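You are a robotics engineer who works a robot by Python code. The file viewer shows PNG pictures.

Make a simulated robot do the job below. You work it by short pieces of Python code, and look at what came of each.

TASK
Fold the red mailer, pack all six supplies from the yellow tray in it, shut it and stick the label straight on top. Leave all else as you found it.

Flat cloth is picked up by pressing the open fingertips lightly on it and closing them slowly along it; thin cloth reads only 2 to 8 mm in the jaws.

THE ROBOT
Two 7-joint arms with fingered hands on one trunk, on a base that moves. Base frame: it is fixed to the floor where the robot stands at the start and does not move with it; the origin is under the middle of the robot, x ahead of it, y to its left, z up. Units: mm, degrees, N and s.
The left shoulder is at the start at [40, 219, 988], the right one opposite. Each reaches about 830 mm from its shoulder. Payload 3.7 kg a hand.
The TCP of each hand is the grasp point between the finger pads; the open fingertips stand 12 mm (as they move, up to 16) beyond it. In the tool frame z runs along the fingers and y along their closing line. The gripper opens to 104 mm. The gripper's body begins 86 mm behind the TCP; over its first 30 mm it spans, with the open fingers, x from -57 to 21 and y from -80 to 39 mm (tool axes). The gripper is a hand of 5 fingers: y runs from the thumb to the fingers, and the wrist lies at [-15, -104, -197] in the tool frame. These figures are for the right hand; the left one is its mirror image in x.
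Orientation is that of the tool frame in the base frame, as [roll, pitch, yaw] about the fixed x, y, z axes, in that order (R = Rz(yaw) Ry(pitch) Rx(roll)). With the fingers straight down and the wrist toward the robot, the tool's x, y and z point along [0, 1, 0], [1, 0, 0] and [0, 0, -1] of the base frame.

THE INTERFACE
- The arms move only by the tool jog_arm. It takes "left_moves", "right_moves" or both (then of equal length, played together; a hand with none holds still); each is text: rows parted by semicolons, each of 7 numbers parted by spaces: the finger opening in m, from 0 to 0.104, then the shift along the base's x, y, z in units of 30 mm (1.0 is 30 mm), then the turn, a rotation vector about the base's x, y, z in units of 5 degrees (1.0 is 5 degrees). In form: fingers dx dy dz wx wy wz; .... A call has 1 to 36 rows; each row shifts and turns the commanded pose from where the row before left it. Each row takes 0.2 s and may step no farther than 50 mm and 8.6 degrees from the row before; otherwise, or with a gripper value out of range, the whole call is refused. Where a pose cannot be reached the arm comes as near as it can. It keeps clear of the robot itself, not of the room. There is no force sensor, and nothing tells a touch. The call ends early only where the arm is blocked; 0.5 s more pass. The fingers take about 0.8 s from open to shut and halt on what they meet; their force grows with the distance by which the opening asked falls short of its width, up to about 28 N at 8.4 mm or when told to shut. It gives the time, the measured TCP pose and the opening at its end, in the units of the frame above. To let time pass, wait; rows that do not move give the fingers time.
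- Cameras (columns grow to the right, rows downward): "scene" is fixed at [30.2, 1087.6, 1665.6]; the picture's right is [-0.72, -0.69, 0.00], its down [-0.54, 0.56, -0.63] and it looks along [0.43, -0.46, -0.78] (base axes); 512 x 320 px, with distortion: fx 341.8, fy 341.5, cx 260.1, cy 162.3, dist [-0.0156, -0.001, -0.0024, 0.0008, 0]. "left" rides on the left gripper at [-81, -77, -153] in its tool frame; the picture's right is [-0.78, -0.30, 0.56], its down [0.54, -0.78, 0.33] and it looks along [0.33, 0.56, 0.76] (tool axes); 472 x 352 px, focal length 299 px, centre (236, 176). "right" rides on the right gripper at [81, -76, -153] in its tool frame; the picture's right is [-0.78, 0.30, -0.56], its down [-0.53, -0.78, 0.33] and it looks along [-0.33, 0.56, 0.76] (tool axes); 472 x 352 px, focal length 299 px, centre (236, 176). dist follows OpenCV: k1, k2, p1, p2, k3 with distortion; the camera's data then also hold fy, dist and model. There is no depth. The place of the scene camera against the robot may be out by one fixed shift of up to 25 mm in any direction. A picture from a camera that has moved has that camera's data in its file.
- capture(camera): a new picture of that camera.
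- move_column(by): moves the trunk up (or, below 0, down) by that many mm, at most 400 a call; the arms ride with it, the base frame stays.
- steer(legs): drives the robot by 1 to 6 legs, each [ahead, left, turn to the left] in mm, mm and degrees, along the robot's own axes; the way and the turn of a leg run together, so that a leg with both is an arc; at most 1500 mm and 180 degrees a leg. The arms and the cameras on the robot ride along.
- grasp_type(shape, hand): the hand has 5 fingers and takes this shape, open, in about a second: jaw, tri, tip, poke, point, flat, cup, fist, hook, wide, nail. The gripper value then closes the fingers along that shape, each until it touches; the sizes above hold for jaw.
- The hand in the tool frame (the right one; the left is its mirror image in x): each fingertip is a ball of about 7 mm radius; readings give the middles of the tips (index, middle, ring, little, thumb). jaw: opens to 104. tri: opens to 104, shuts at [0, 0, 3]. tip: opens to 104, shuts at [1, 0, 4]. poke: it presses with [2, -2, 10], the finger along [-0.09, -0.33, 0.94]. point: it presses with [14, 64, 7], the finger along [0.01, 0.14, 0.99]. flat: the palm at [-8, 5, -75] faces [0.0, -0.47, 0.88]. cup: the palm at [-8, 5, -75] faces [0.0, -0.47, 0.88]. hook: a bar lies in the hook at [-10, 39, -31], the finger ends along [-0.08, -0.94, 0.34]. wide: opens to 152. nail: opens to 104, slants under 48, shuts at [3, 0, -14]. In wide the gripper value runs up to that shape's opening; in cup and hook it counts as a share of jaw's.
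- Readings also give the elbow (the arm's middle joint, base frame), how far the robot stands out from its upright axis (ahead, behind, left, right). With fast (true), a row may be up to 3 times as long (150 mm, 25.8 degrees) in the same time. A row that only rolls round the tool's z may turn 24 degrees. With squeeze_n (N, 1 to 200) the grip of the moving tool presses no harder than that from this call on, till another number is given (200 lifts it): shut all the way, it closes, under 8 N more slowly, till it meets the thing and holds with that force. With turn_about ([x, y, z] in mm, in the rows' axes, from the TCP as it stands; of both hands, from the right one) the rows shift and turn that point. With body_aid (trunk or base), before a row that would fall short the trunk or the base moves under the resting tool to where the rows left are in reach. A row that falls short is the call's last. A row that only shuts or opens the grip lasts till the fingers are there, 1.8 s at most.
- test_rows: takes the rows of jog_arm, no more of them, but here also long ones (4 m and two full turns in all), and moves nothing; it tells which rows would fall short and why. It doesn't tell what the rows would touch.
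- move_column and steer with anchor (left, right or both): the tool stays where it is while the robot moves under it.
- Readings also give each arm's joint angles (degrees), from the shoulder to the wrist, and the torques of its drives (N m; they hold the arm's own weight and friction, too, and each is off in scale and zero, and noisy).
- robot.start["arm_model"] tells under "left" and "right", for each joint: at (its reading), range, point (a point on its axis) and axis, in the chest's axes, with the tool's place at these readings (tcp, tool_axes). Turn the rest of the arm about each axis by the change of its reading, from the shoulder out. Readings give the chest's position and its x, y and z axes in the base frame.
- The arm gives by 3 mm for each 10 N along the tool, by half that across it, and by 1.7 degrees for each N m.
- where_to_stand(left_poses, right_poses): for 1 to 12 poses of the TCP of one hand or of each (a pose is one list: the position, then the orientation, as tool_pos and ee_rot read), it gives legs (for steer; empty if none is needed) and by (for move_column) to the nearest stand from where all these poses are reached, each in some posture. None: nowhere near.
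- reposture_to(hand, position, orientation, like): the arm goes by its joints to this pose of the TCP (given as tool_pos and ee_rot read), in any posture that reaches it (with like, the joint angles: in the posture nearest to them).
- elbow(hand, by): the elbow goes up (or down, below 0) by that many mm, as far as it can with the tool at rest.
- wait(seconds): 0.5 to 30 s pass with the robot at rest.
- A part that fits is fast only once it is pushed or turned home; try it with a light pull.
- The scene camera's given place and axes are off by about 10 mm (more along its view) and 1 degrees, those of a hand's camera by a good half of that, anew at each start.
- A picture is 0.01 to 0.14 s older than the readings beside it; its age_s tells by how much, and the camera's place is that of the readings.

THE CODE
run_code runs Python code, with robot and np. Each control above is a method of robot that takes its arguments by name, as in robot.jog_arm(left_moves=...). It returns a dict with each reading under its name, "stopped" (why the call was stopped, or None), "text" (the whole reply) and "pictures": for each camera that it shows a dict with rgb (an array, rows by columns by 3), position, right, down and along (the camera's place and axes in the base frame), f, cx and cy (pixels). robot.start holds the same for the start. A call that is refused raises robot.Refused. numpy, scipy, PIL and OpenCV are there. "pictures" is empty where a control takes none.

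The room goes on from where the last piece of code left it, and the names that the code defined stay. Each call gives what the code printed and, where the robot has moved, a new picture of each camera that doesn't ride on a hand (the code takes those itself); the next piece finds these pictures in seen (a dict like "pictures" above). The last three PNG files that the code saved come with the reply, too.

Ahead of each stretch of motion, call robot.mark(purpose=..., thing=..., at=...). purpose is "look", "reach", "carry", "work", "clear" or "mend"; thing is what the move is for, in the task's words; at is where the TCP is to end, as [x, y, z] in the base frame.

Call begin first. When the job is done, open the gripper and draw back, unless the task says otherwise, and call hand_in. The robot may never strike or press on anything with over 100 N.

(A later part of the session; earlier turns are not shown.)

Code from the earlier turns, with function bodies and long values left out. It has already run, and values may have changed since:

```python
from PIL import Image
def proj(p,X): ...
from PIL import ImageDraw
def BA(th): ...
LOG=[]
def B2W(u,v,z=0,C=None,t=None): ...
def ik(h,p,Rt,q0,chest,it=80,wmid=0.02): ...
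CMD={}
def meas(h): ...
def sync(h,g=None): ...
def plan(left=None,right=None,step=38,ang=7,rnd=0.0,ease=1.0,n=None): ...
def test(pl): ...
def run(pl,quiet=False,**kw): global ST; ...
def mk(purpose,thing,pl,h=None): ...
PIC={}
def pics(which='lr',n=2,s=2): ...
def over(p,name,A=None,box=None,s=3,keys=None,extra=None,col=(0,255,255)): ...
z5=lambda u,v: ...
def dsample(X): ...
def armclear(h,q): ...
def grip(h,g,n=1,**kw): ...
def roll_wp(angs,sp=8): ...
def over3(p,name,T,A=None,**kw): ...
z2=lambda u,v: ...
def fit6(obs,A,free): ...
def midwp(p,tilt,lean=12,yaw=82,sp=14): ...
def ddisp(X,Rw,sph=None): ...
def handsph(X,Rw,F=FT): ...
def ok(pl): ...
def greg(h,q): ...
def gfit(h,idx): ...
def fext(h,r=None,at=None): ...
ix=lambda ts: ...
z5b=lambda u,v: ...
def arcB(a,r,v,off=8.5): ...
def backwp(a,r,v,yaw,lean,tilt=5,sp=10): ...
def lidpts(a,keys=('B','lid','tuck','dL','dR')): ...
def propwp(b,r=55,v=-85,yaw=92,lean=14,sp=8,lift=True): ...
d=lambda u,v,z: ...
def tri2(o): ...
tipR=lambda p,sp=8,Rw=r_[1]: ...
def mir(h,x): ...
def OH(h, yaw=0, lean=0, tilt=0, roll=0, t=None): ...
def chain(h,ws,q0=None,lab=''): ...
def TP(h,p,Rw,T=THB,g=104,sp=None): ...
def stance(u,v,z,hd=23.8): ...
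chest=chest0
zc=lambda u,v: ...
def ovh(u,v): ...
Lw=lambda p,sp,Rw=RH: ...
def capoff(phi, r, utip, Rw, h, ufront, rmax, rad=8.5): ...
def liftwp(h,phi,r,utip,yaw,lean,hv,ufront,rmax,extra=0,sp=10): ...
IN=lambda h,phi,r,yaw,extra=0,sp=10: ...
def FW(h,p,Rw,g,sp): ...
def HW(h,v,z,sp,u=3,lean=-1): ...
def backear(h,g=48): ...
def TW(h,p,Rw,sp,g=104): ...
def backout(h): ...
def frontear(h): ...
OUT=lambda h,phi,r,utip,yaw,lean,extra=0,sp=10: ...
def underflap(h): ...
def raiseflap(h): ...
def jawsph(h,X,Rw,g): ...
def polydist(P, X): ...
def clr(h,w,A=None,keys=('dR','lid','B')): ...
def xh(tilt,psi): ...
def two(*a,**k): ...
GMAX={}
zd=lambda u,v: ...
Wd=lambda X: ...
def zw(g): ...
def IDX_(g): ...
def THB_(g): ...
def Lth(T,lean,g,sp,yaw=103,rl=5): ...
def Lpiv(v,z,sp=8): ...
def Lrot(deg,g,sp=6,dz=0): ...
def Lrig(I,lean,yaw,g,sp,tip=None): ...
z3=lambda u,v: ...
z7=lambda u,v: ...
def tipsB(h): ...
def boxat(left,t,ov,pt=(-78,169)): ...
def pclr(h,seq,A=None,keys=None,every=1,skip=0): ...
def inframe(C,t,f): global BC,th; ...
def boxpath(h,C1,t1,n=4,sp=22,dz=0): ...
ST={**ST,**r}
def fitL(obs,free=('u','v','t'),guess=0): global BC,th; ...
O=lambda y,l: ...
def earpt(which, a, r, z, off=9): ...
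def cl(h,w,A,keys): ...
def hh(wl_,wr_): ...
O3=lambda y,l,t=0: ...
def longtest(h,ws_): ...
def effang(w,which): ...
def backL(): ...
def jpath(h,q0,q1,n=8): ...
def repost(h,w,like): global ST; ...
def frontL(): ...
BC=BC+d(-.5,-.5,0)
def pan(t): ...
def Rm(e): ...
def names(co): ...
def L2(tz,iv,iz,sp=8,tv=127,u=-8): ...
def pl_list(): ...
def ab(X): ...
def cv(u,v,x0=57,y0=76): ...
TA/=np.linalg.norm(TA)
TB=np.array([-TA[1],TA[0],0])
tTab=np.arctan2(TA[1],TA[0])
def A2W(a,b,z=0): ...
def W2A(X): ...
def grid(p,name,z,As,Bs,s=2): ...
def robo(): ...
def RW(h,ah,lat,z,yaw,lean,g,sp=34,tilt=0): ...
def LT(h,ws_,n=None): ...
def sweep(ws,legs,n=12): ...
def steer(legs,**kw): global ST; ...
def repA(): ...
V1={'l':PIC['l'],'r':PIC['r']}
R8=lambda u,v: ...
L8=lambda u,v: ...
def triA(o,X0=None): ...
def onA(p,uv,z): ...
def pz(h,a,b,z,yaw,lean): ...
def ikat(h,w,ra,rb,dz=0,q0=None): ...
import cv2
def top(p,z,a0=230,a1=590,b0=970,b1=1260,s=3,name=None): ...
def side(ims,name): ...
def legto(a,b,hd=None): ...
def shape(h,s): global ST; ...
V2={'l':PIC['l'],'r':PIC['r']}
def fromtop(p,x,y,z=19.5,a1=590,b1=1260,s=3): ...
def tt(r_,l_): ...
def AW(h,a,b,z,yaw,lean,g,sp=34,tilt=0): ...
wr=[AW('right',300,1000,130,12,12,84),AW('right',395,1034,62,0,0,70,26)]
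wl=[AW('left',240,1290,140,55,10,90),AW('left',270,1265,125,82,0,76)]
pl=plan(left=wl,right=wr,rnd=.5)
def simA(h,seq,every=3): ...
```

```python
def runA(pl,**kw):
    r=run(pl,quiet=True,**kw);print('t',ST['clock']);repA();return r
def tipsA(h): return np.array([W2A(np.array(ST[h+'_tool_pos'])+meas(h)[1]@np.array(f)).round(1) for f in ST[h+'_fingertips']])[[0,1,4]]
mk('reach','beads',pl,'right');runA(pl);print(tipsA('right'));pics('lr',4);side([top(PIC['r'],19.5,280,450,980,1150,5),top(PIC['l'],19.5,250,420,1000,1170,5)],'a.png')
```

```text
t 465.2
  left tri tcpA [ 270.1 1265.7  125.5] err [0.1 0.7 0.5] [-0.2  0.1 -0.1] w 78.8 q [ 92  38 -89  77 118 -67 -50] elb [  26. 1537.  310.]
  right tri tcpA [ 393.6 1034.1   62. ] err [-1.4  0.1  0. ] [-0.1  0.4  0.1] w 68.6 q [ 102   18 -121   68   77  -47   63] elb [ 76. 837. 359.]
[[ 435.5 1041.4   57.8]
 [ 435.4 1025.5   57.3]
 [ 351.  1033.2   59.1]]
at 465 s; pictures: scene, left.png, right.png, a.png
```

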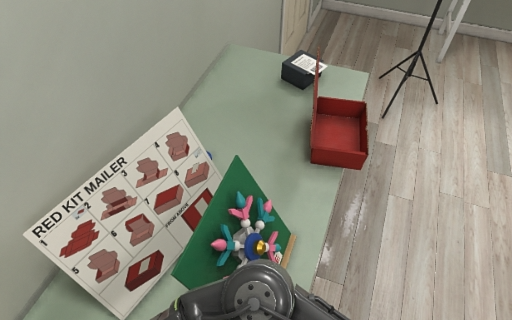

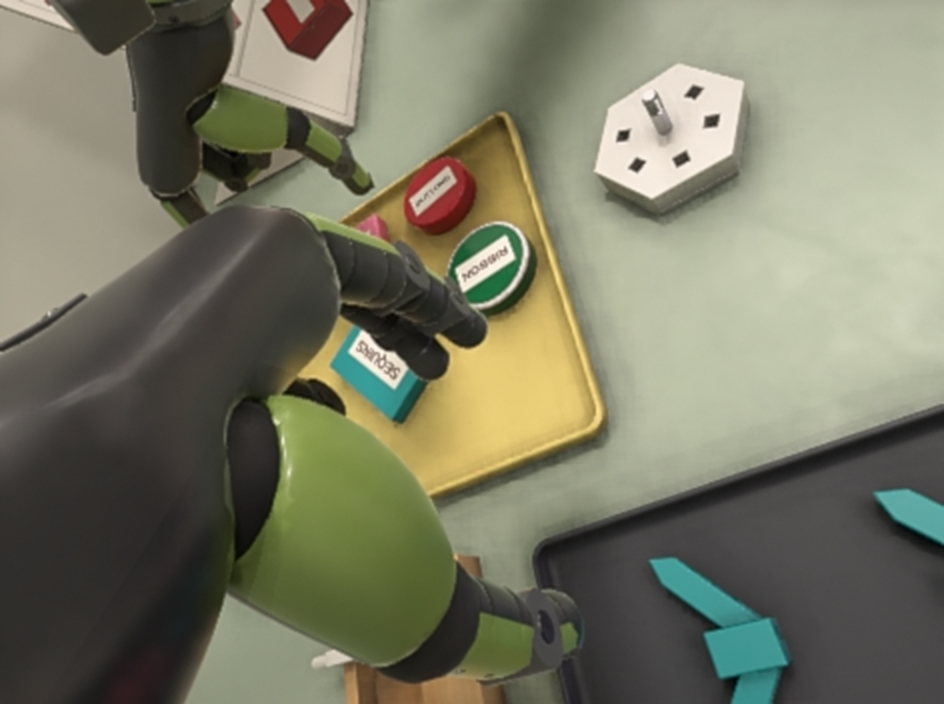

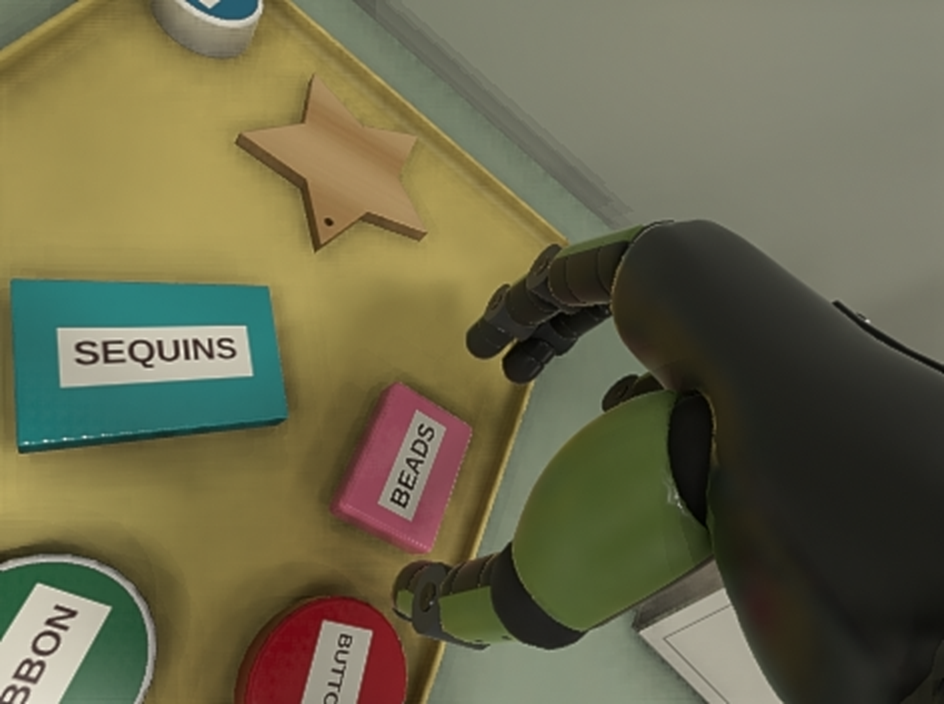

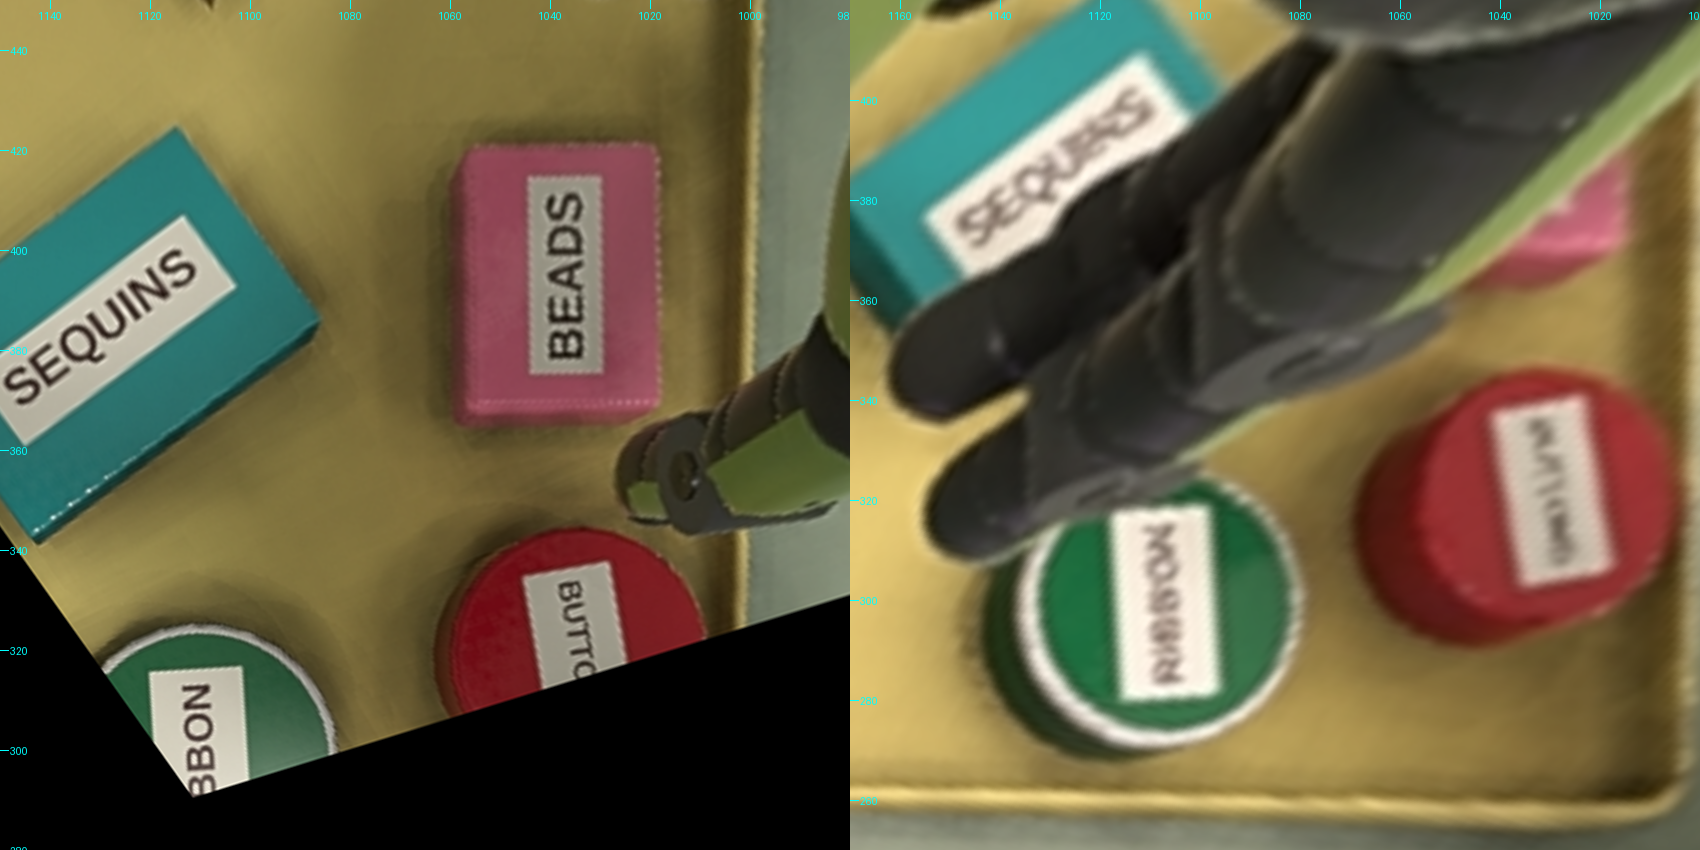

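```python
pl=plan(right=[AW('right',397,1037,40,0,0,62,14),AW('right',397,1037,18.5,0,0,62,8)],rnd=.2);ok(pl);mk('reach','beads',pl);runA(pl);print(tipsA('right'),fext('right'))
pics('r',1)
```

```text
t 466.8
  left tri tcpA [ 270.3 1265.9  125.2] err [0.3 0.9 0.2] [-0.1  0.   0.1] w 76.2 q [ 92  38 -89  77 118 -67 -49] elb [  26. 1537.  310.]
  right tri tcpA [ 395.  1037.    19.3] err [-2.   0.   0.8] [0.  0.2 0. ] w 60.5 q [  98   16 -123   65   74  -43   66] elb [ 82. 847. 334.]
[[ 432.8 1044.4   15.2]
 [ 433.4 1027.7   15.1]
 [ 355.6 1037.    15.9]] [-0.9458339   0.99654569  0.43483289]
at 467 s; pictures: scene, right.png
```

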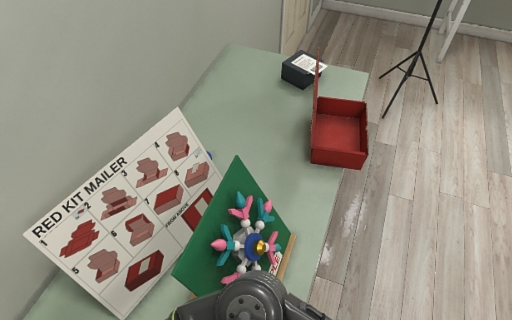

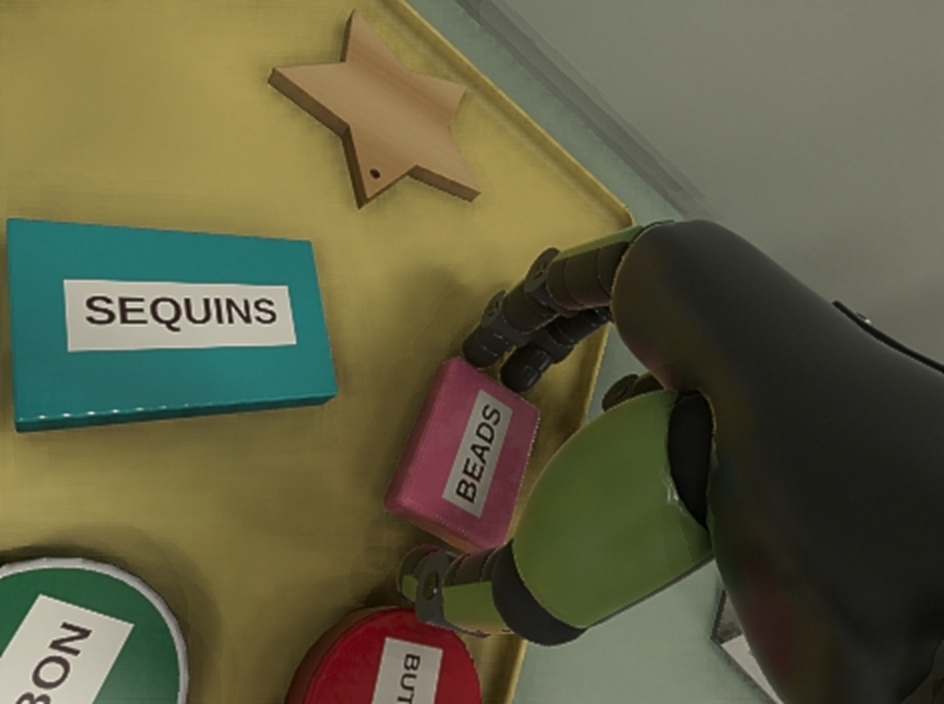

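```python
def close(h,w=None,sq=10):
    c=CMD[h] if w is None else w
    run({h:[(c[0],c[1],CMD[h][2])]*(w is not None)+[(c[0],c[1],0)]},quiet=True,squeeze_n=sq);print('w',ST[h+'_grip_width'],tipsA(h).tolist(),fext(h).round(1))
close('right',AW('right',396.5,1037,16.8,0,0,62))
pl=plan(right=[AW('right',396.5,1037,50,0,0,0,12)]);mk('carry','beads',pl);runA(pl);print(tipsA('right'));pics('r',1)
```

```text
w 50.9 [[429.9, 1047.1, 13.9], [430.6, 1028.8, 14.4], [365.4, 1038.1, 15.5]] [-1.2  1.2  0.5]
t 469.1
  left tri tcpA [ 270.5 1266.   125.1] err [0.5 1.  0.1] [-0.1  0.   0.1] w 76.2 q [ 92  38 -89  77 118 -67 -49] elb [  26. 1537.  310.]
  right tri tcpA [ 396.6 1036.5   48.7] err [ 0.1 -0.5 -1.3] [0.  0.2 0. ] w 50.2 q [ 100   17 -121   67   76  -46   64] elb [ 77. 843. 350.]
[[ 430.  1044.5   44.1]
 [ 429.9 1028.5   44.9]
 [ 363.7 1036.    46.2]]
at 469 s; pictures: scene, right.png
```

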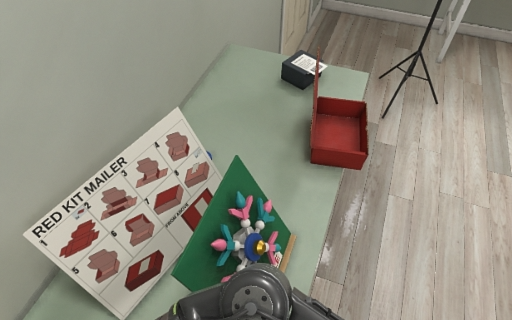

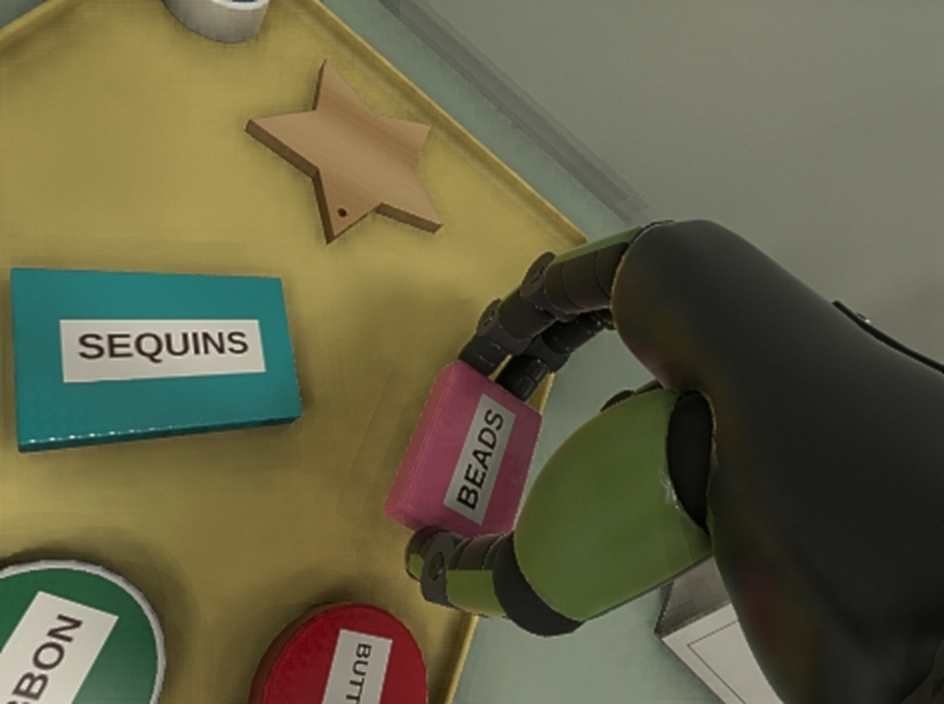

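```python
wr=[AW('right',385,1030,95,8,0,0,26),RW('right',480,135,130,82,0,0,32)]
wl=[AW('left',280,1235,120,84,0,74,12),AW('left',299,1125,88,86,0,72,30),AW('left',299,1107,58,86,0,70,20)]
pl=plan(left=wl,right=wr,rnd=.45);print([hh(a,(b[0],b[1],52)) for a,b in zip(pl['left'],pl['right'])]);simA('left',pl['left']);simA('right',pl['right']);ok(pl)
mk('reach','ribbon',pl,'left');runA(pl);print(tipsA('left'));pics('lr',3);top(PIC['l'],20,240,400,1020,1190,5,'a.png')
```

```text
[85, 99, 109, 116, 123, 102, 75, 50, 32, 23, 20, 25, 35, 37]
   l 0 [ 85  37 -78  77 110 -71 -47] e0 elb [  30. 1529.  285.] smp 572
   l 3 [ 79  32 -67  73 102 -77 -46] e0 elb [  42. 1503.  258.] smp 551
   l 6 [ 78  24 -66  69  98 -76 -46] e0 elb [  59. 1466.  248.] smp 505
   l 9 [ 77  15 -66  61  95 -74 -46] e0 elb [  72. 1418.  241.] smp 452
   l 12 [ 75  10 -66  57  92 -72 -48] e0 elb [  74. 1391.  228.] smp 423
   l 13 [ 74   9 -66  56  92 -72 -48] e0 elb [  74. 1388.  225.] smp 420
   r 0 [  91   22 -100   69   64  -57   57] e0 elb [ 79. 816. 304.] smp 124
   r 3 [ 84  31 -81  80  64 -63  34] e0 elb [ 60. 771. 275.] smp 107
   r 6 [ 80  37 -73  88  74 -63  11] e0 elb [ 38. 737. 260.] smp 101
   r 9 [ 77  42 -68  93  88 -67 -12] e0 elb [ 22. 717. 253.] smp 99
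   r 12 [ 76  44 -65  95 100 -73 -32] e0 elb [ 13. 706. 251.] smp 101
   r 13 [ 76  45 -65  96 102 -75 -34] e0 elb [ 12. 705. 252.] smp 102
t 473.2
  left tri tcpA [ 302.6 1105.4   58. ] err [ 3.6 -1.6  0. ] [ 0.2 -0.2  0. ] w 71.0 q [ 86  11 -91  55 116 -60 -52] elb [  78. 1396.  280.]
  right tri tcpA [ 210.9 1009.7  128.8] err [-0.7 -0.  -1.2] [-0.  -0.  -0.1] w 50.2 q [100  47 -99  96 120 -57 -42] elb [  6. 696. 340.]
[[ 298.2 1063.    53.9]
 [ 315.4 1063.1   54. ]
 [ 299.8 1149.4   55.5]]
at 473 s; pictures: scene, left.png, right.png, a.png
```

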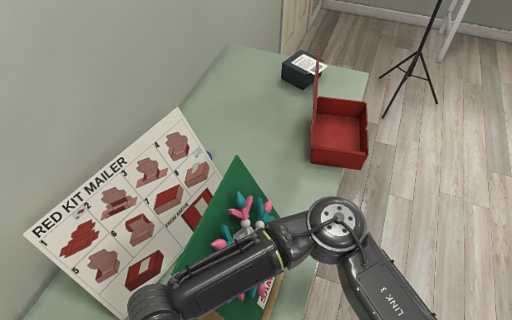

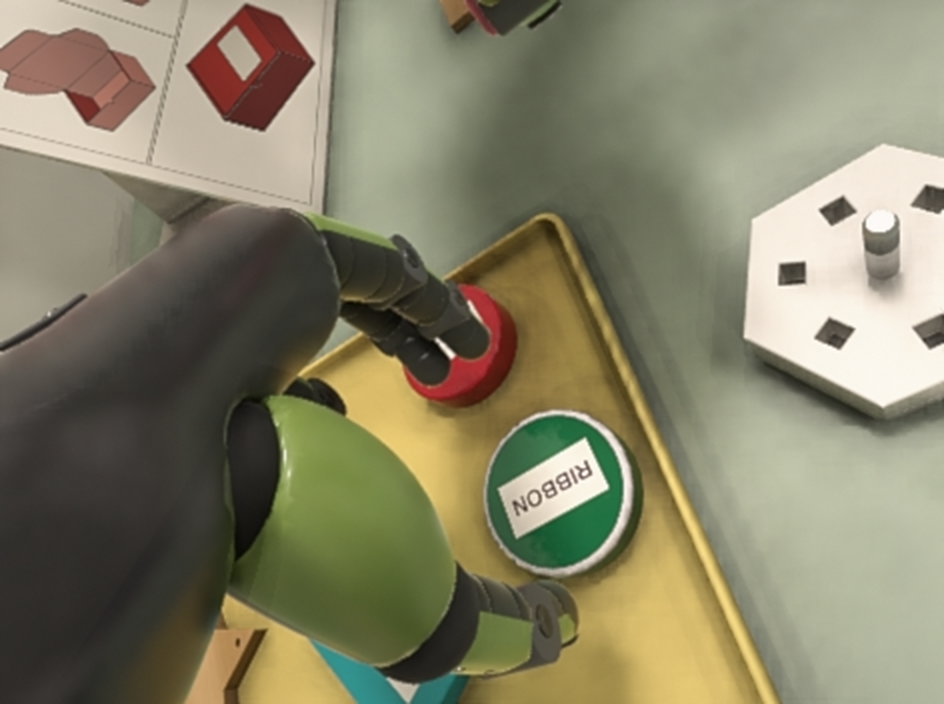

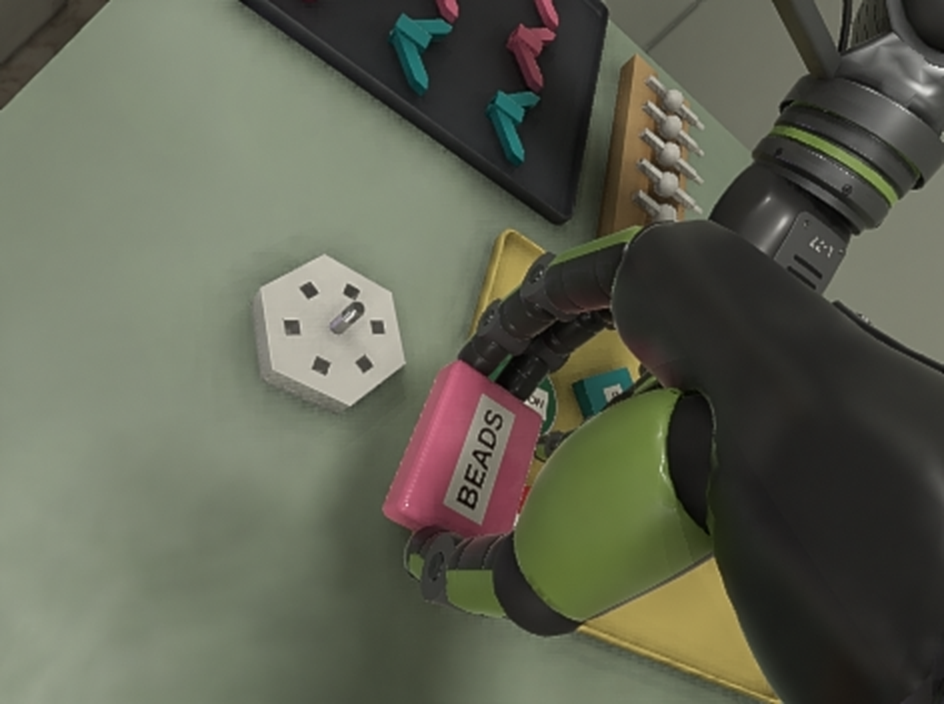

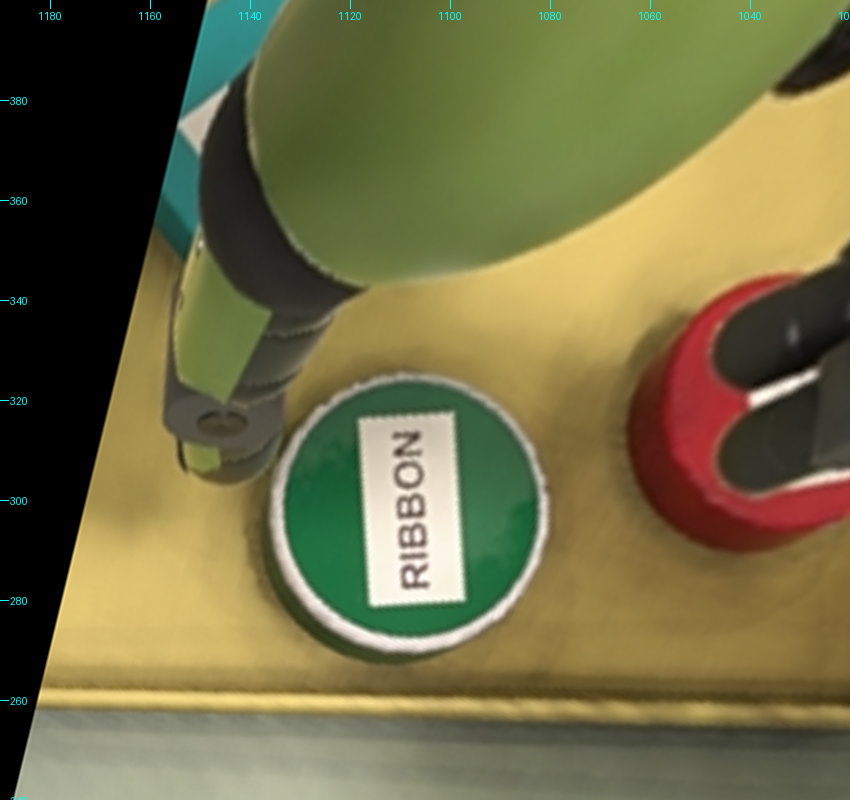

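```python
pl=plan(left=[AW('left',295.5,1109.5,38,90,0,66,14),AW('left',295.5,1109.5,18,90,0,66,8)],rnd=.2);ok(pl);mk('reach','ribbon',pl);runA(pl);print(tipsA('left'),fext('left').round(1))
close('left')
pl=plan(left=[AW('left',296,1109.5,50,90,0,0,12)]);mk('carry','ribbon',pl);runA(pl);print(tipsA('left'));pics('l',1)
```

```text
t 474.5
  left tri tcpA [ 297.1 1108.6   18.1] err [ 1.6 -0.9  0.1] [ 0.2 -0.   0. ] w 65.1 q [ 81  10 -90  51 115 -61 -59] elb [  79. 1387.  255.]
  right tri tcpA [ 210.8 1009.3  129.1] err [-0.8 -0.4 -0.9] [ 0.1  0.  -0.1] w 50.2 q [100  47 -99  96 120 -57 -42] elb [  6. 696. 340.]
[[ 288.5 1068.7   14. ]
 [ 305.5 1068.7   14.1]
 [ 297.1 1150.2   15.4]] [-0.5  0.5  0.3]
w 51.9 [[289.0, 1079.0, 15.0], [306.2, 1074.7, 14.5], [297.0, 1144.2, 15.4]] [-0.2 -0.2  0.1]
t 476.9
  left tri tcpA [ 295.6 1111.8   49.7] err [-0.4  2.3 -0.3] [ 0.3 -0.1  0. ] w 48.1 q [ 84  11 -91  54 116 -62 -56] elb [  79. 1397.  275.]
  right tri tcpA [ 210.7 1009.4  129. ] err [-0.9 -0.4 -1. ] [ 0.1  0.  -0.1] w 50.2 q [100  47 -99  96 120 -57 -42] elb [  3. 699. 342.]
[[ 286.9 1082.4   45.6]
 [ 304.8 1079.6   45.2]
 [ 295.7 1145.8   47. ]]
at 477 s; pictures: scene, left.png
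```

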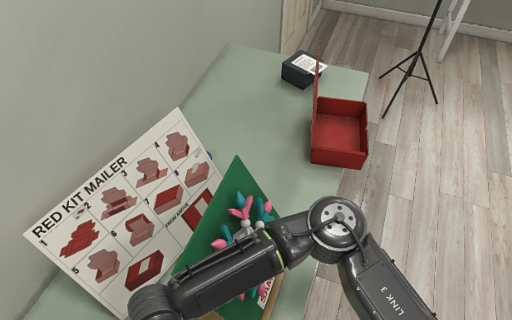

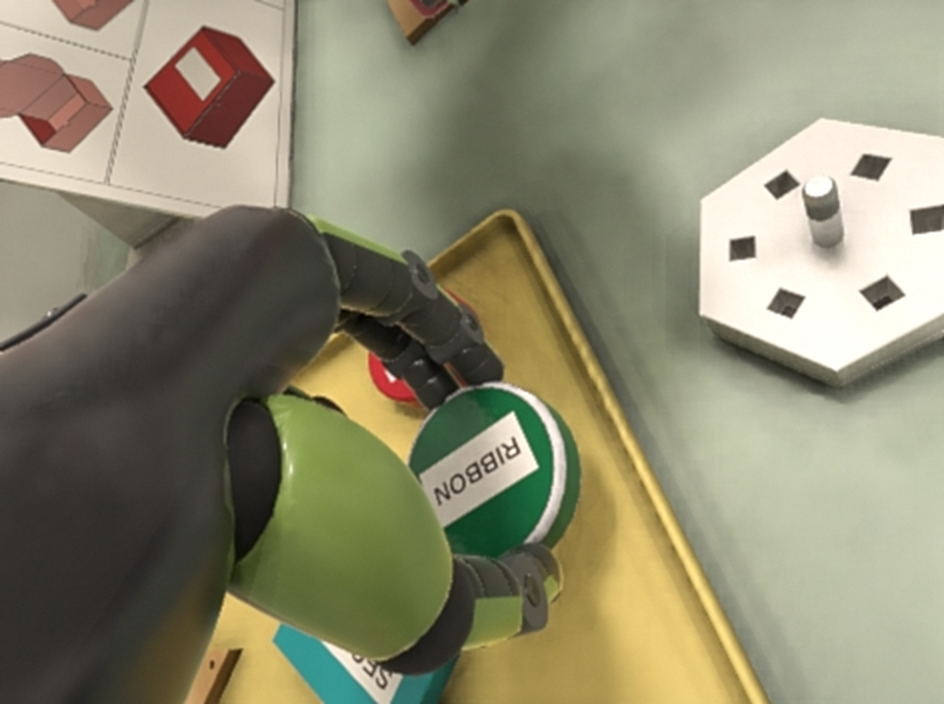

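```python
for uv in((414,470),(490,384),(566,470),(530,545)): print(onA(PIC['l'],z2(*uv),51.7))
pl=plan(left=[AW('left',285,1130,105,88,0,0,24),RW('left',480,135,130,84,0,0,30)],rnd=.4);print([hh((a[0],a[1],52),(*CMD['right'][:2],52)) for a in pl['left']]);ok(pl);mk('carry','ribbon',pl);runA(pl);pics('l',1)
o,h_=robo();print(W2A(BC))
def route(pts):
    o,h_=robo();legs=[];P=o.copy()
    for a,b in pts:
        Q=A2W(a,b,-850.5);D=BA(h_).T@(Q-P);legs.append([D[0],D[1],0]);P=Q
    return legs
legs=route([(-480,1030),(-490,330),(-440,215)]);print(np.round(legs));sweep({h:(CMD[h][0],CMD[h][1],52) for h in CMD},legs)
```

```text
[ 317.3 1100.4   51.7]
[ 282.4 1089.5   51.7]
[ 271.4 1125.1   51.7]
[ 289.  1137.9   51.7]
[39, 38, 39, 48, 60, 78, 97, 119, 142, 154]
t 480.1
  left tri tcpA [ 208.3 1280.1  129.1] err [ 2.5  0.4 -0.9] [-0.3  0.1 -0.1] w 47.7 q [ 92  48 -90  94 117 -64 -44] elb [ -13. 1578.  318.]
  right tri tcpA [ 212.5 1010.8  128.6] err [ 0.9  1.  -1.4] [ 0.  -0.1 -0.1] w 50.2 q [100  47 -99  96 120 -57 -42] elb [  3. 699. 342.]
[ 46.61015383 167.06933727   3.1       ]
[[-211. -100.    0.]
 [ -25. -700.    0.]
 [  48. -116.    0.]]
left 36 {'dL': (37, 35)}
101
right 36 {}
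89
at 480 s; pictures: scene, left.png
```

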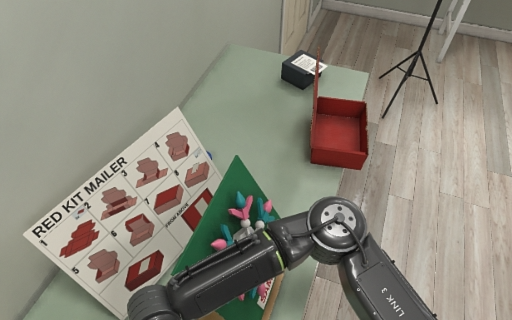

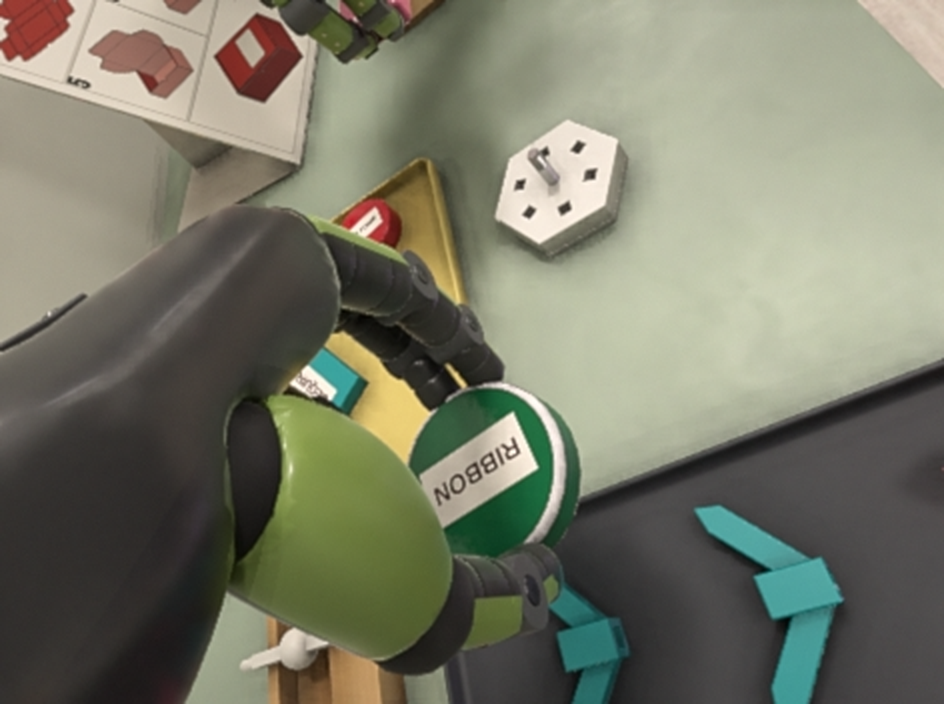

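```python
legs=route([(-480,1030),(-490,310),(-450,185)])
robot.mark(purpose='carry',thing='ribbon and beads',at=[float(x) for x in A2W(30,320,130).round()])
steer(legs);sync('left');sync('right');pics('lrs',2);over(PIC['l'],'a.png',s=2);over(PIC['r'],'b.png',s=2)
```

```text
None t 487.1 robot [-460.7  175.7] 24.1 [548.0, 348.0, 509.0, 507.0]
  left tri tcpA [ 22.3 320.9 128.9] err [ 3.8  7.5 -1.1] [-0.1  0.  -0.1] w 47.7 q [ 93  48 -90  94 116 -64 -44] elb [-195.  620.  315.]
  right tri tcpA [ 23.5  51.2 129.4] err [ 3.5  7.8 -0.6] [0.1 0.1 0.3] w 49.3 q [ 99  47 -99  95 120 -58 -42] elb [-190. -259.  340.]
at 487 s; pictures: scene, scene.png, a.png, b.png
```

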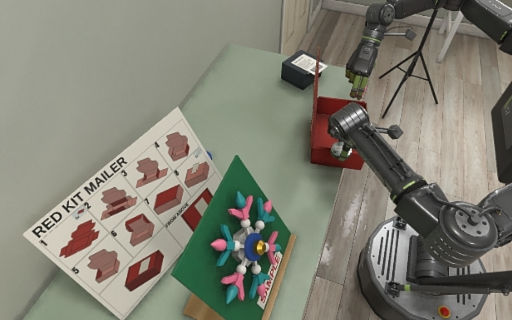

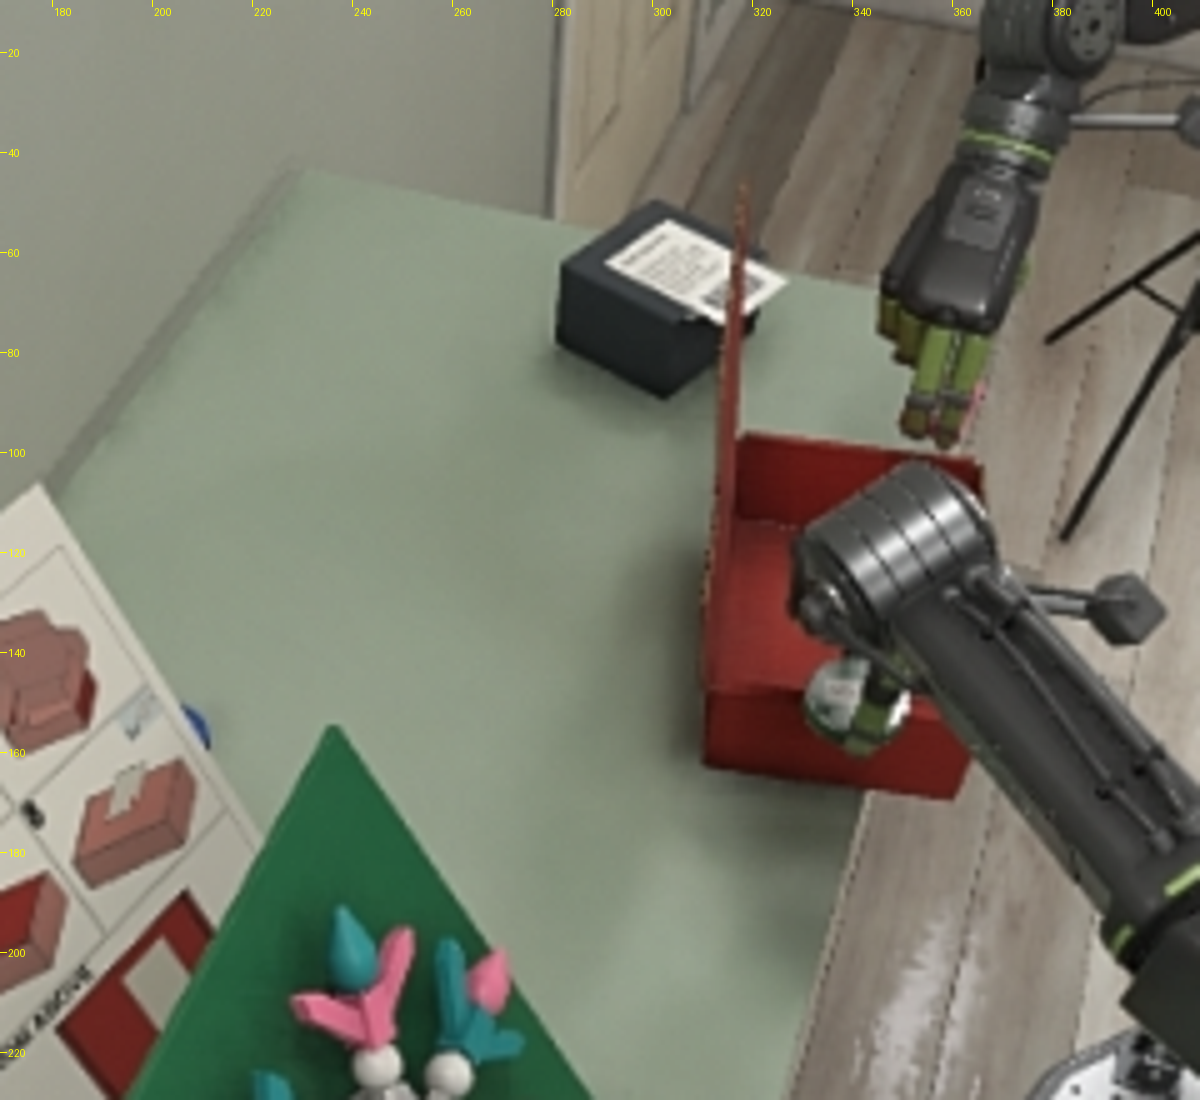

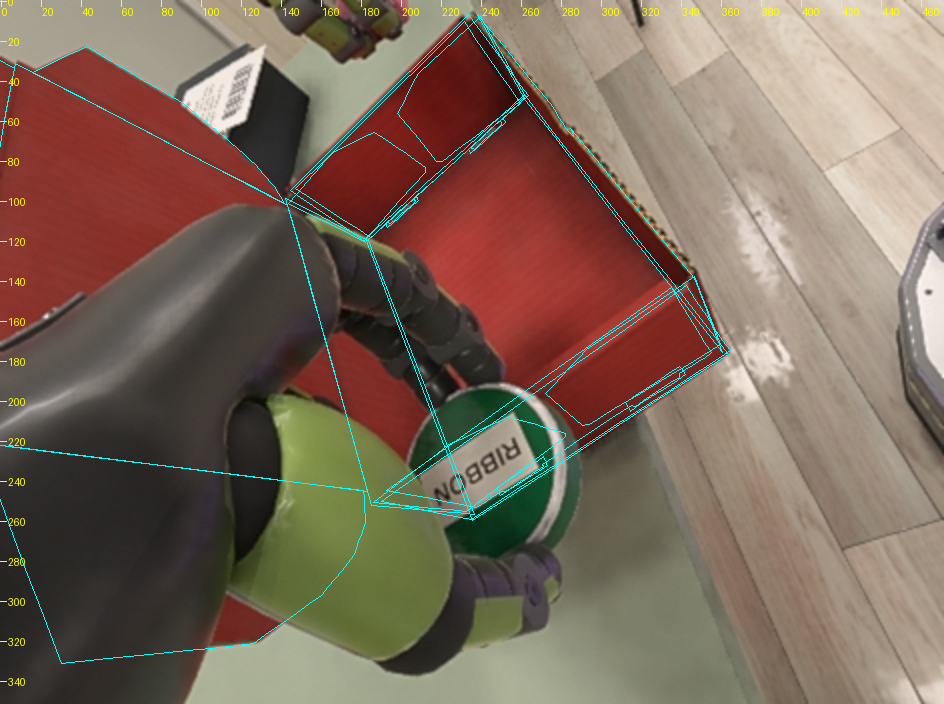

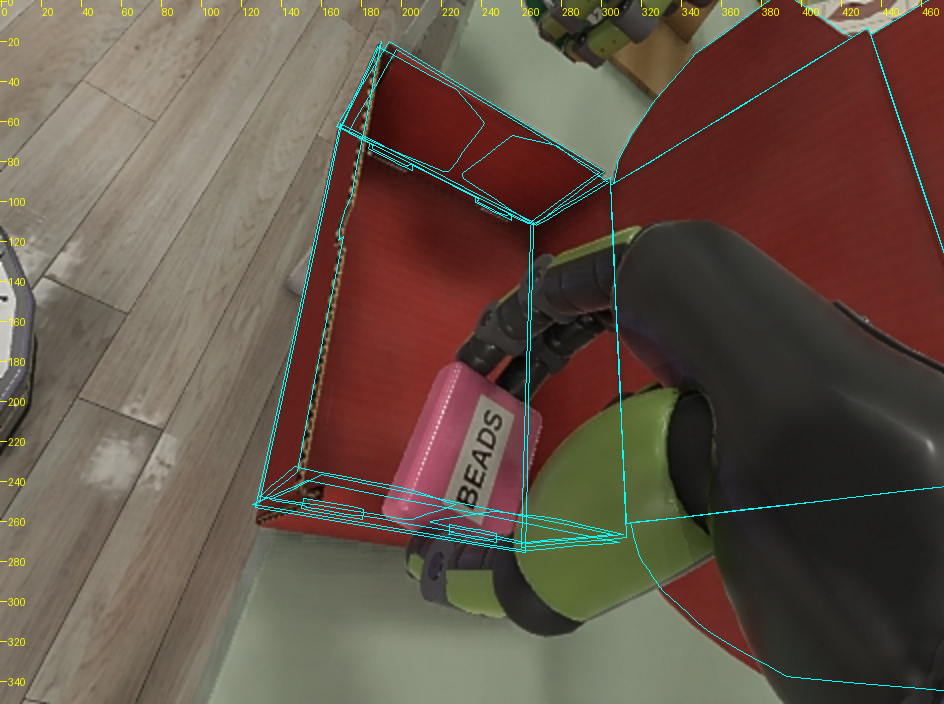

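```python
BC=BC+d(0.5,-2.5,0)
def BW(h,u,v,z,yaw,g,sp,lean=0): return (B2W(u,v,z),OH(h,yaw,lean),g,sp)
pl=plan(right=[BW('right',-27,-60,100,88,0,30),BW('right',-30,-52,40,90,0,22),BW('right',-30,-52,13.5,90,0,9)],rnd=.35)
pclr('right',[(a,b,62) for a,b,_ in pl['right']],keys=['F','B','lid','iR','iL','dR']);print(min(hh((*CMD['left'][:2],52),(w[0],w[1],62)) for w in pl['right']));ok(pl)
mk('carry','beads',pl);run(pl);print(fext('right').round(1));grip('right',64,quiet=True);pics('lr',1)
```

```text
right 9 {'F': (29, 8), 'iR': (1, 8), 'tab': (5, 8)}
103
t 489.8
left tri tcpB [ -0.4 159.5 126.9] err [-0.4  1.3  1.1] [0. 0. 0.] w 47.7 idx [-10.6 130.5 123. ] thb [  1.4 193.4 124. ] q [ 92  48 -90  94 116 -64 -44] elb [-170.  491.  314.]
right tri tcpB [-30.1 -49.6  13.2] err [-0.1  2.4 -0.3] [-0.  -0.2 -0.3] w 49.2 idx [-38.9 -16.9   9.5] thb [-29.8 -82.5  10.6] q [ 84  34 -98  83 119 -56 -62] elb [-252. -327.  274.]
[0.3 1.6 2.9]
at 491 s; pictures: scene, left.png, right.png
```

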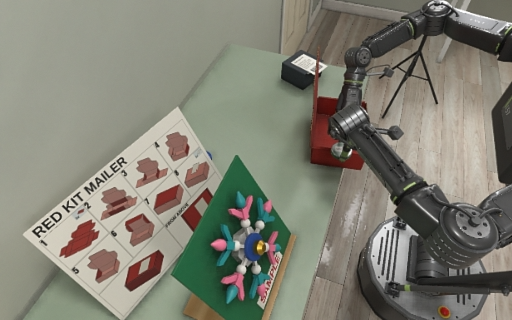

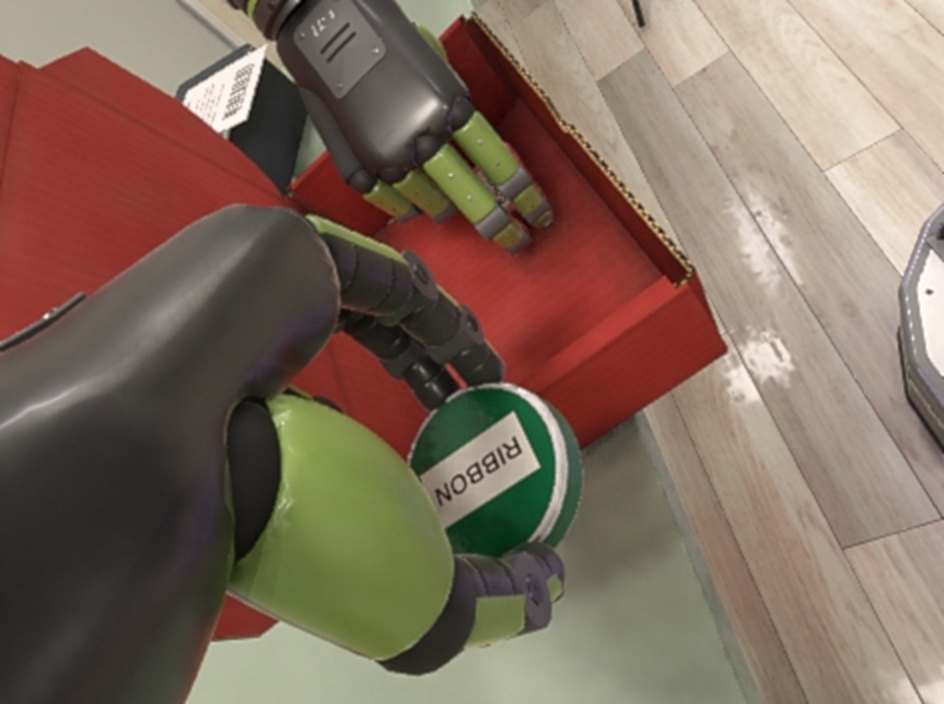

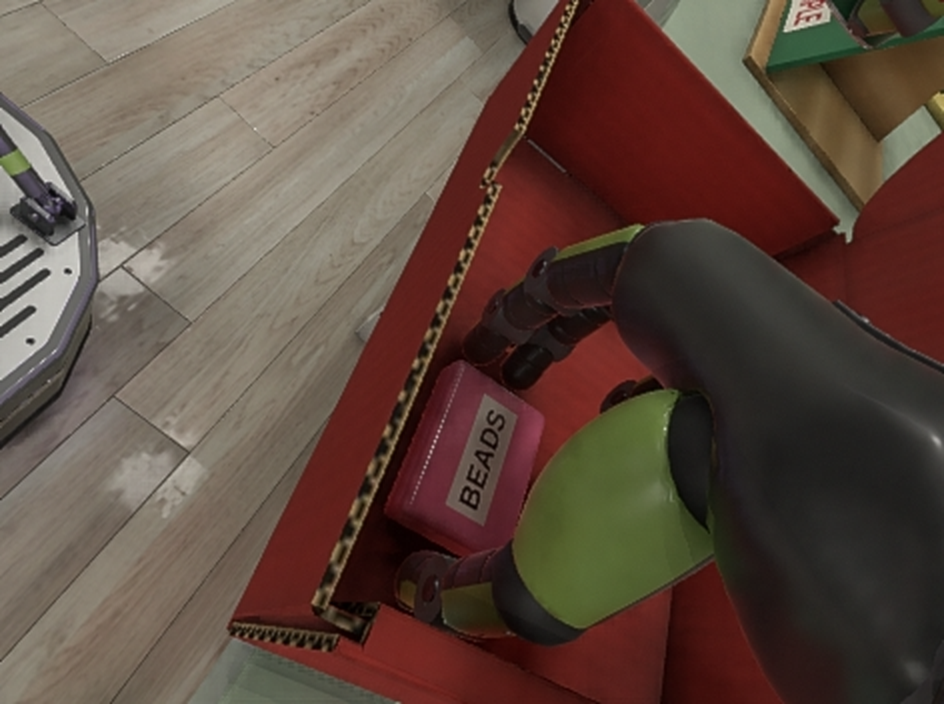

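```python
wr=[BW('right',-30,-49,60,90,64,20),BW('right',-30,-56,105,90,64,26),RW('right',480,135,130,82,0,64,26)]
wl=[BW('left',-6,140,126,88,0,6),BW('left',-24,60,105,90,0,30),BW('left',-25,47,45,90,0,22),BW('left',-25,47,14,90,0,9)]
pl=plan(left=wl,right=wr,rnd=.35,ease=1)
# the right hand finishes early so that it is out of the way
pr=plan(right=wr,rnd=.35)['right'];n=len(pl['left']);pl['right']=pr+[pr[-1]]*(n-len(pr))
pclr('left',[(a,b,64) for a,b,_ in pl['left']],keys=['F','B','lid','iR','iL','dL']);print([hh((a[0],a[1],54),b) for a,b in zip(pl['left'],pl['right'])]);ok(pl)
mk('carry','ribbon',pl,'left');run(pl);print(fext('left').round(1));grip('left',64,quiet=True);pics('lr',1)
```

```text
left 14 {'F': (34, 13), 'iL': (4, 13), 'dL': (40, 0), 'tab': (5, 13)}
[122, 108, 95, 77, 53, 46, 52, 67, 70, 76, 79, 81, 84, 85]
t 495.0
left tri tcpB [-24.9  46.9  14.6] err [ 0.1 -0.1  0.6] [ 0.2 -0.1  0.1] w 46.3 idx [-33.2  18.    9.3] thb [-25.3  80.2  11.3] q [ 84  33 -97  93 101 -46 -28] elb [-131.  414.  268.]
right tri tcpB [ -46.6 -112.4  126.7] err [-0.3  2.8 -0.2] [-0.  -0.1  0.1] w 64.0 idx [-43.8 -72.5 122. ] thb [ -57.6 -151.3  123.9] q [ 100   48 -100   96  120  -58  -42] elb [-308. -386.  338.]
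[-0.2 -0.2  0.4]
at 496 s; pictures: scene, left.png, right.png
```

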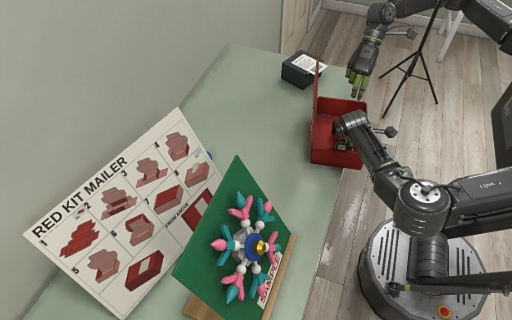

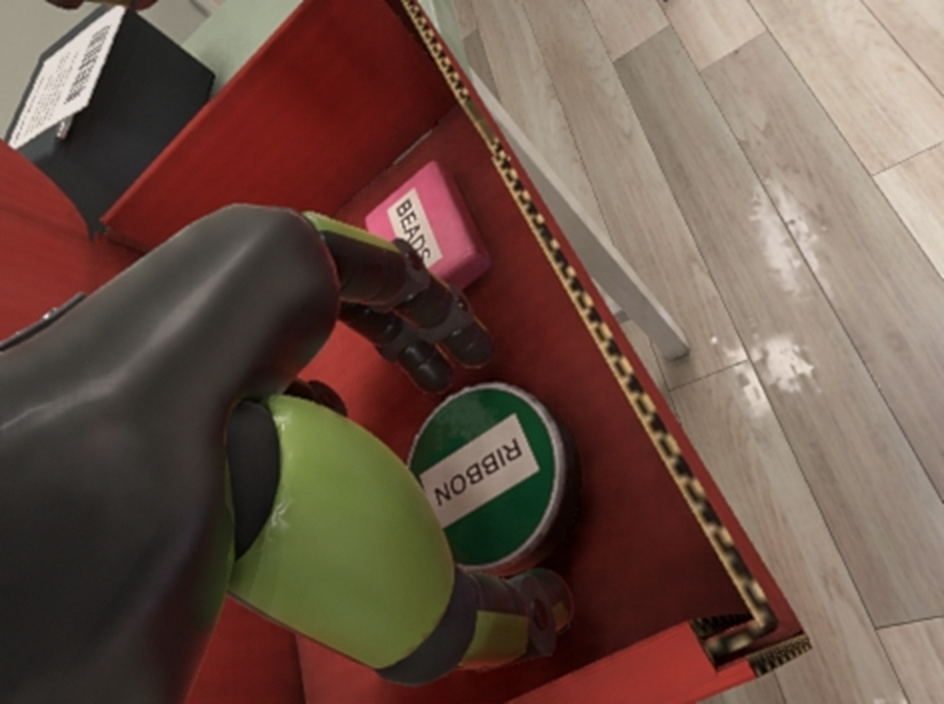

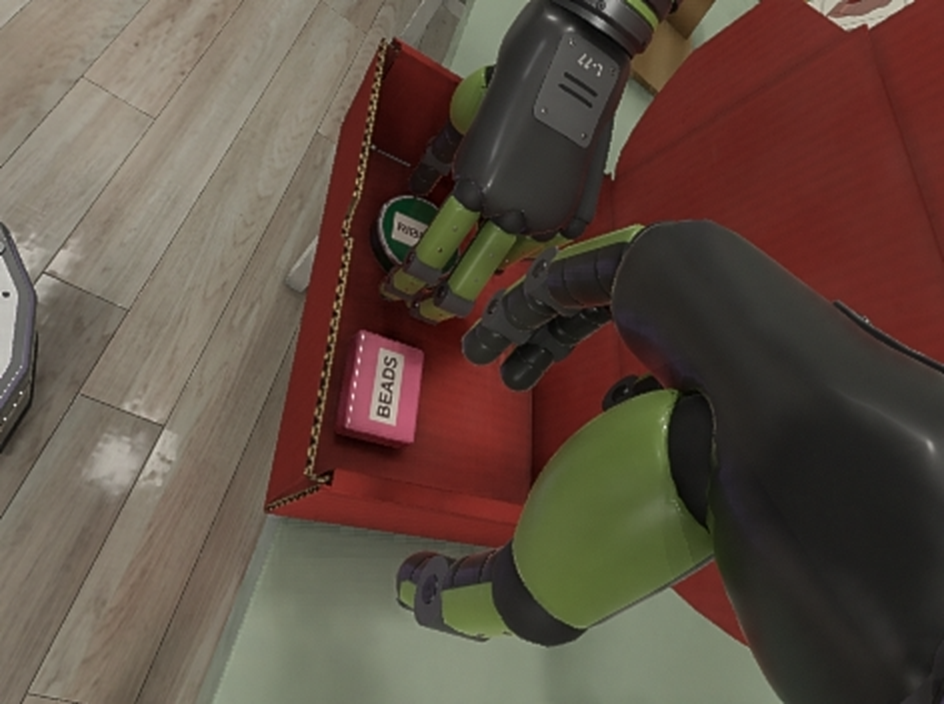

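```python
pl=plan(left=[BW('left',-25,47,60,90,64,20),BW('left',-24,56,105,90,70,26),RW('left',480,135,130,84,0,80,30)],rnd=.35);ok(pl);pclr('left',pl['left'],keys=['F','iL','dL']);mk('clear','ribbon',pl);run(pl,quiet=True);pics('l',1);Pb1=PIC['l']
legs=route([(-490,300),(-480,1030),(-255,1135)]);sweep({h:CMD[h] for h in CMD},legs)
robot.mark(purpose='reach',thing='buttons and sequins',at=[float(x) for x in A2W(225,1000,130).round()])
steer(legs);sync('left');sync('right');pics('lr',3);side([top(PIC['r'],20),top(PIC['l'],17.5)],'a.png')
```

```text
left 9 {'F': (35, 0), 'iL': (4, 0), 'tab': (14, 0)}
left 36 {}
87
right 36 {}
83
None t 505.9 robot [-245.6 1118.9] 22.8 [545.0, 345.0, 508.0, 511.0]
  left tri tcpA [ 238.2 1244.4  129.6] err [ 1.5 -1.3 -0.4] [-0.   0.1  0.2] w 79.1 q [ 92  48 -88  95 115 -63 -42] elb [  29. 1556.  316.]
  right tri tcpA [233.  979.  129.1] err [ 1.   3.2 -0.9] [-0.1 -0.   0.1] w 64.0 q [ 100   48 -100   96  120  -57  -42] elb [ 14. 674. 342.]
at 506 s; pictures: scene, left.png, right.png, a.png
```

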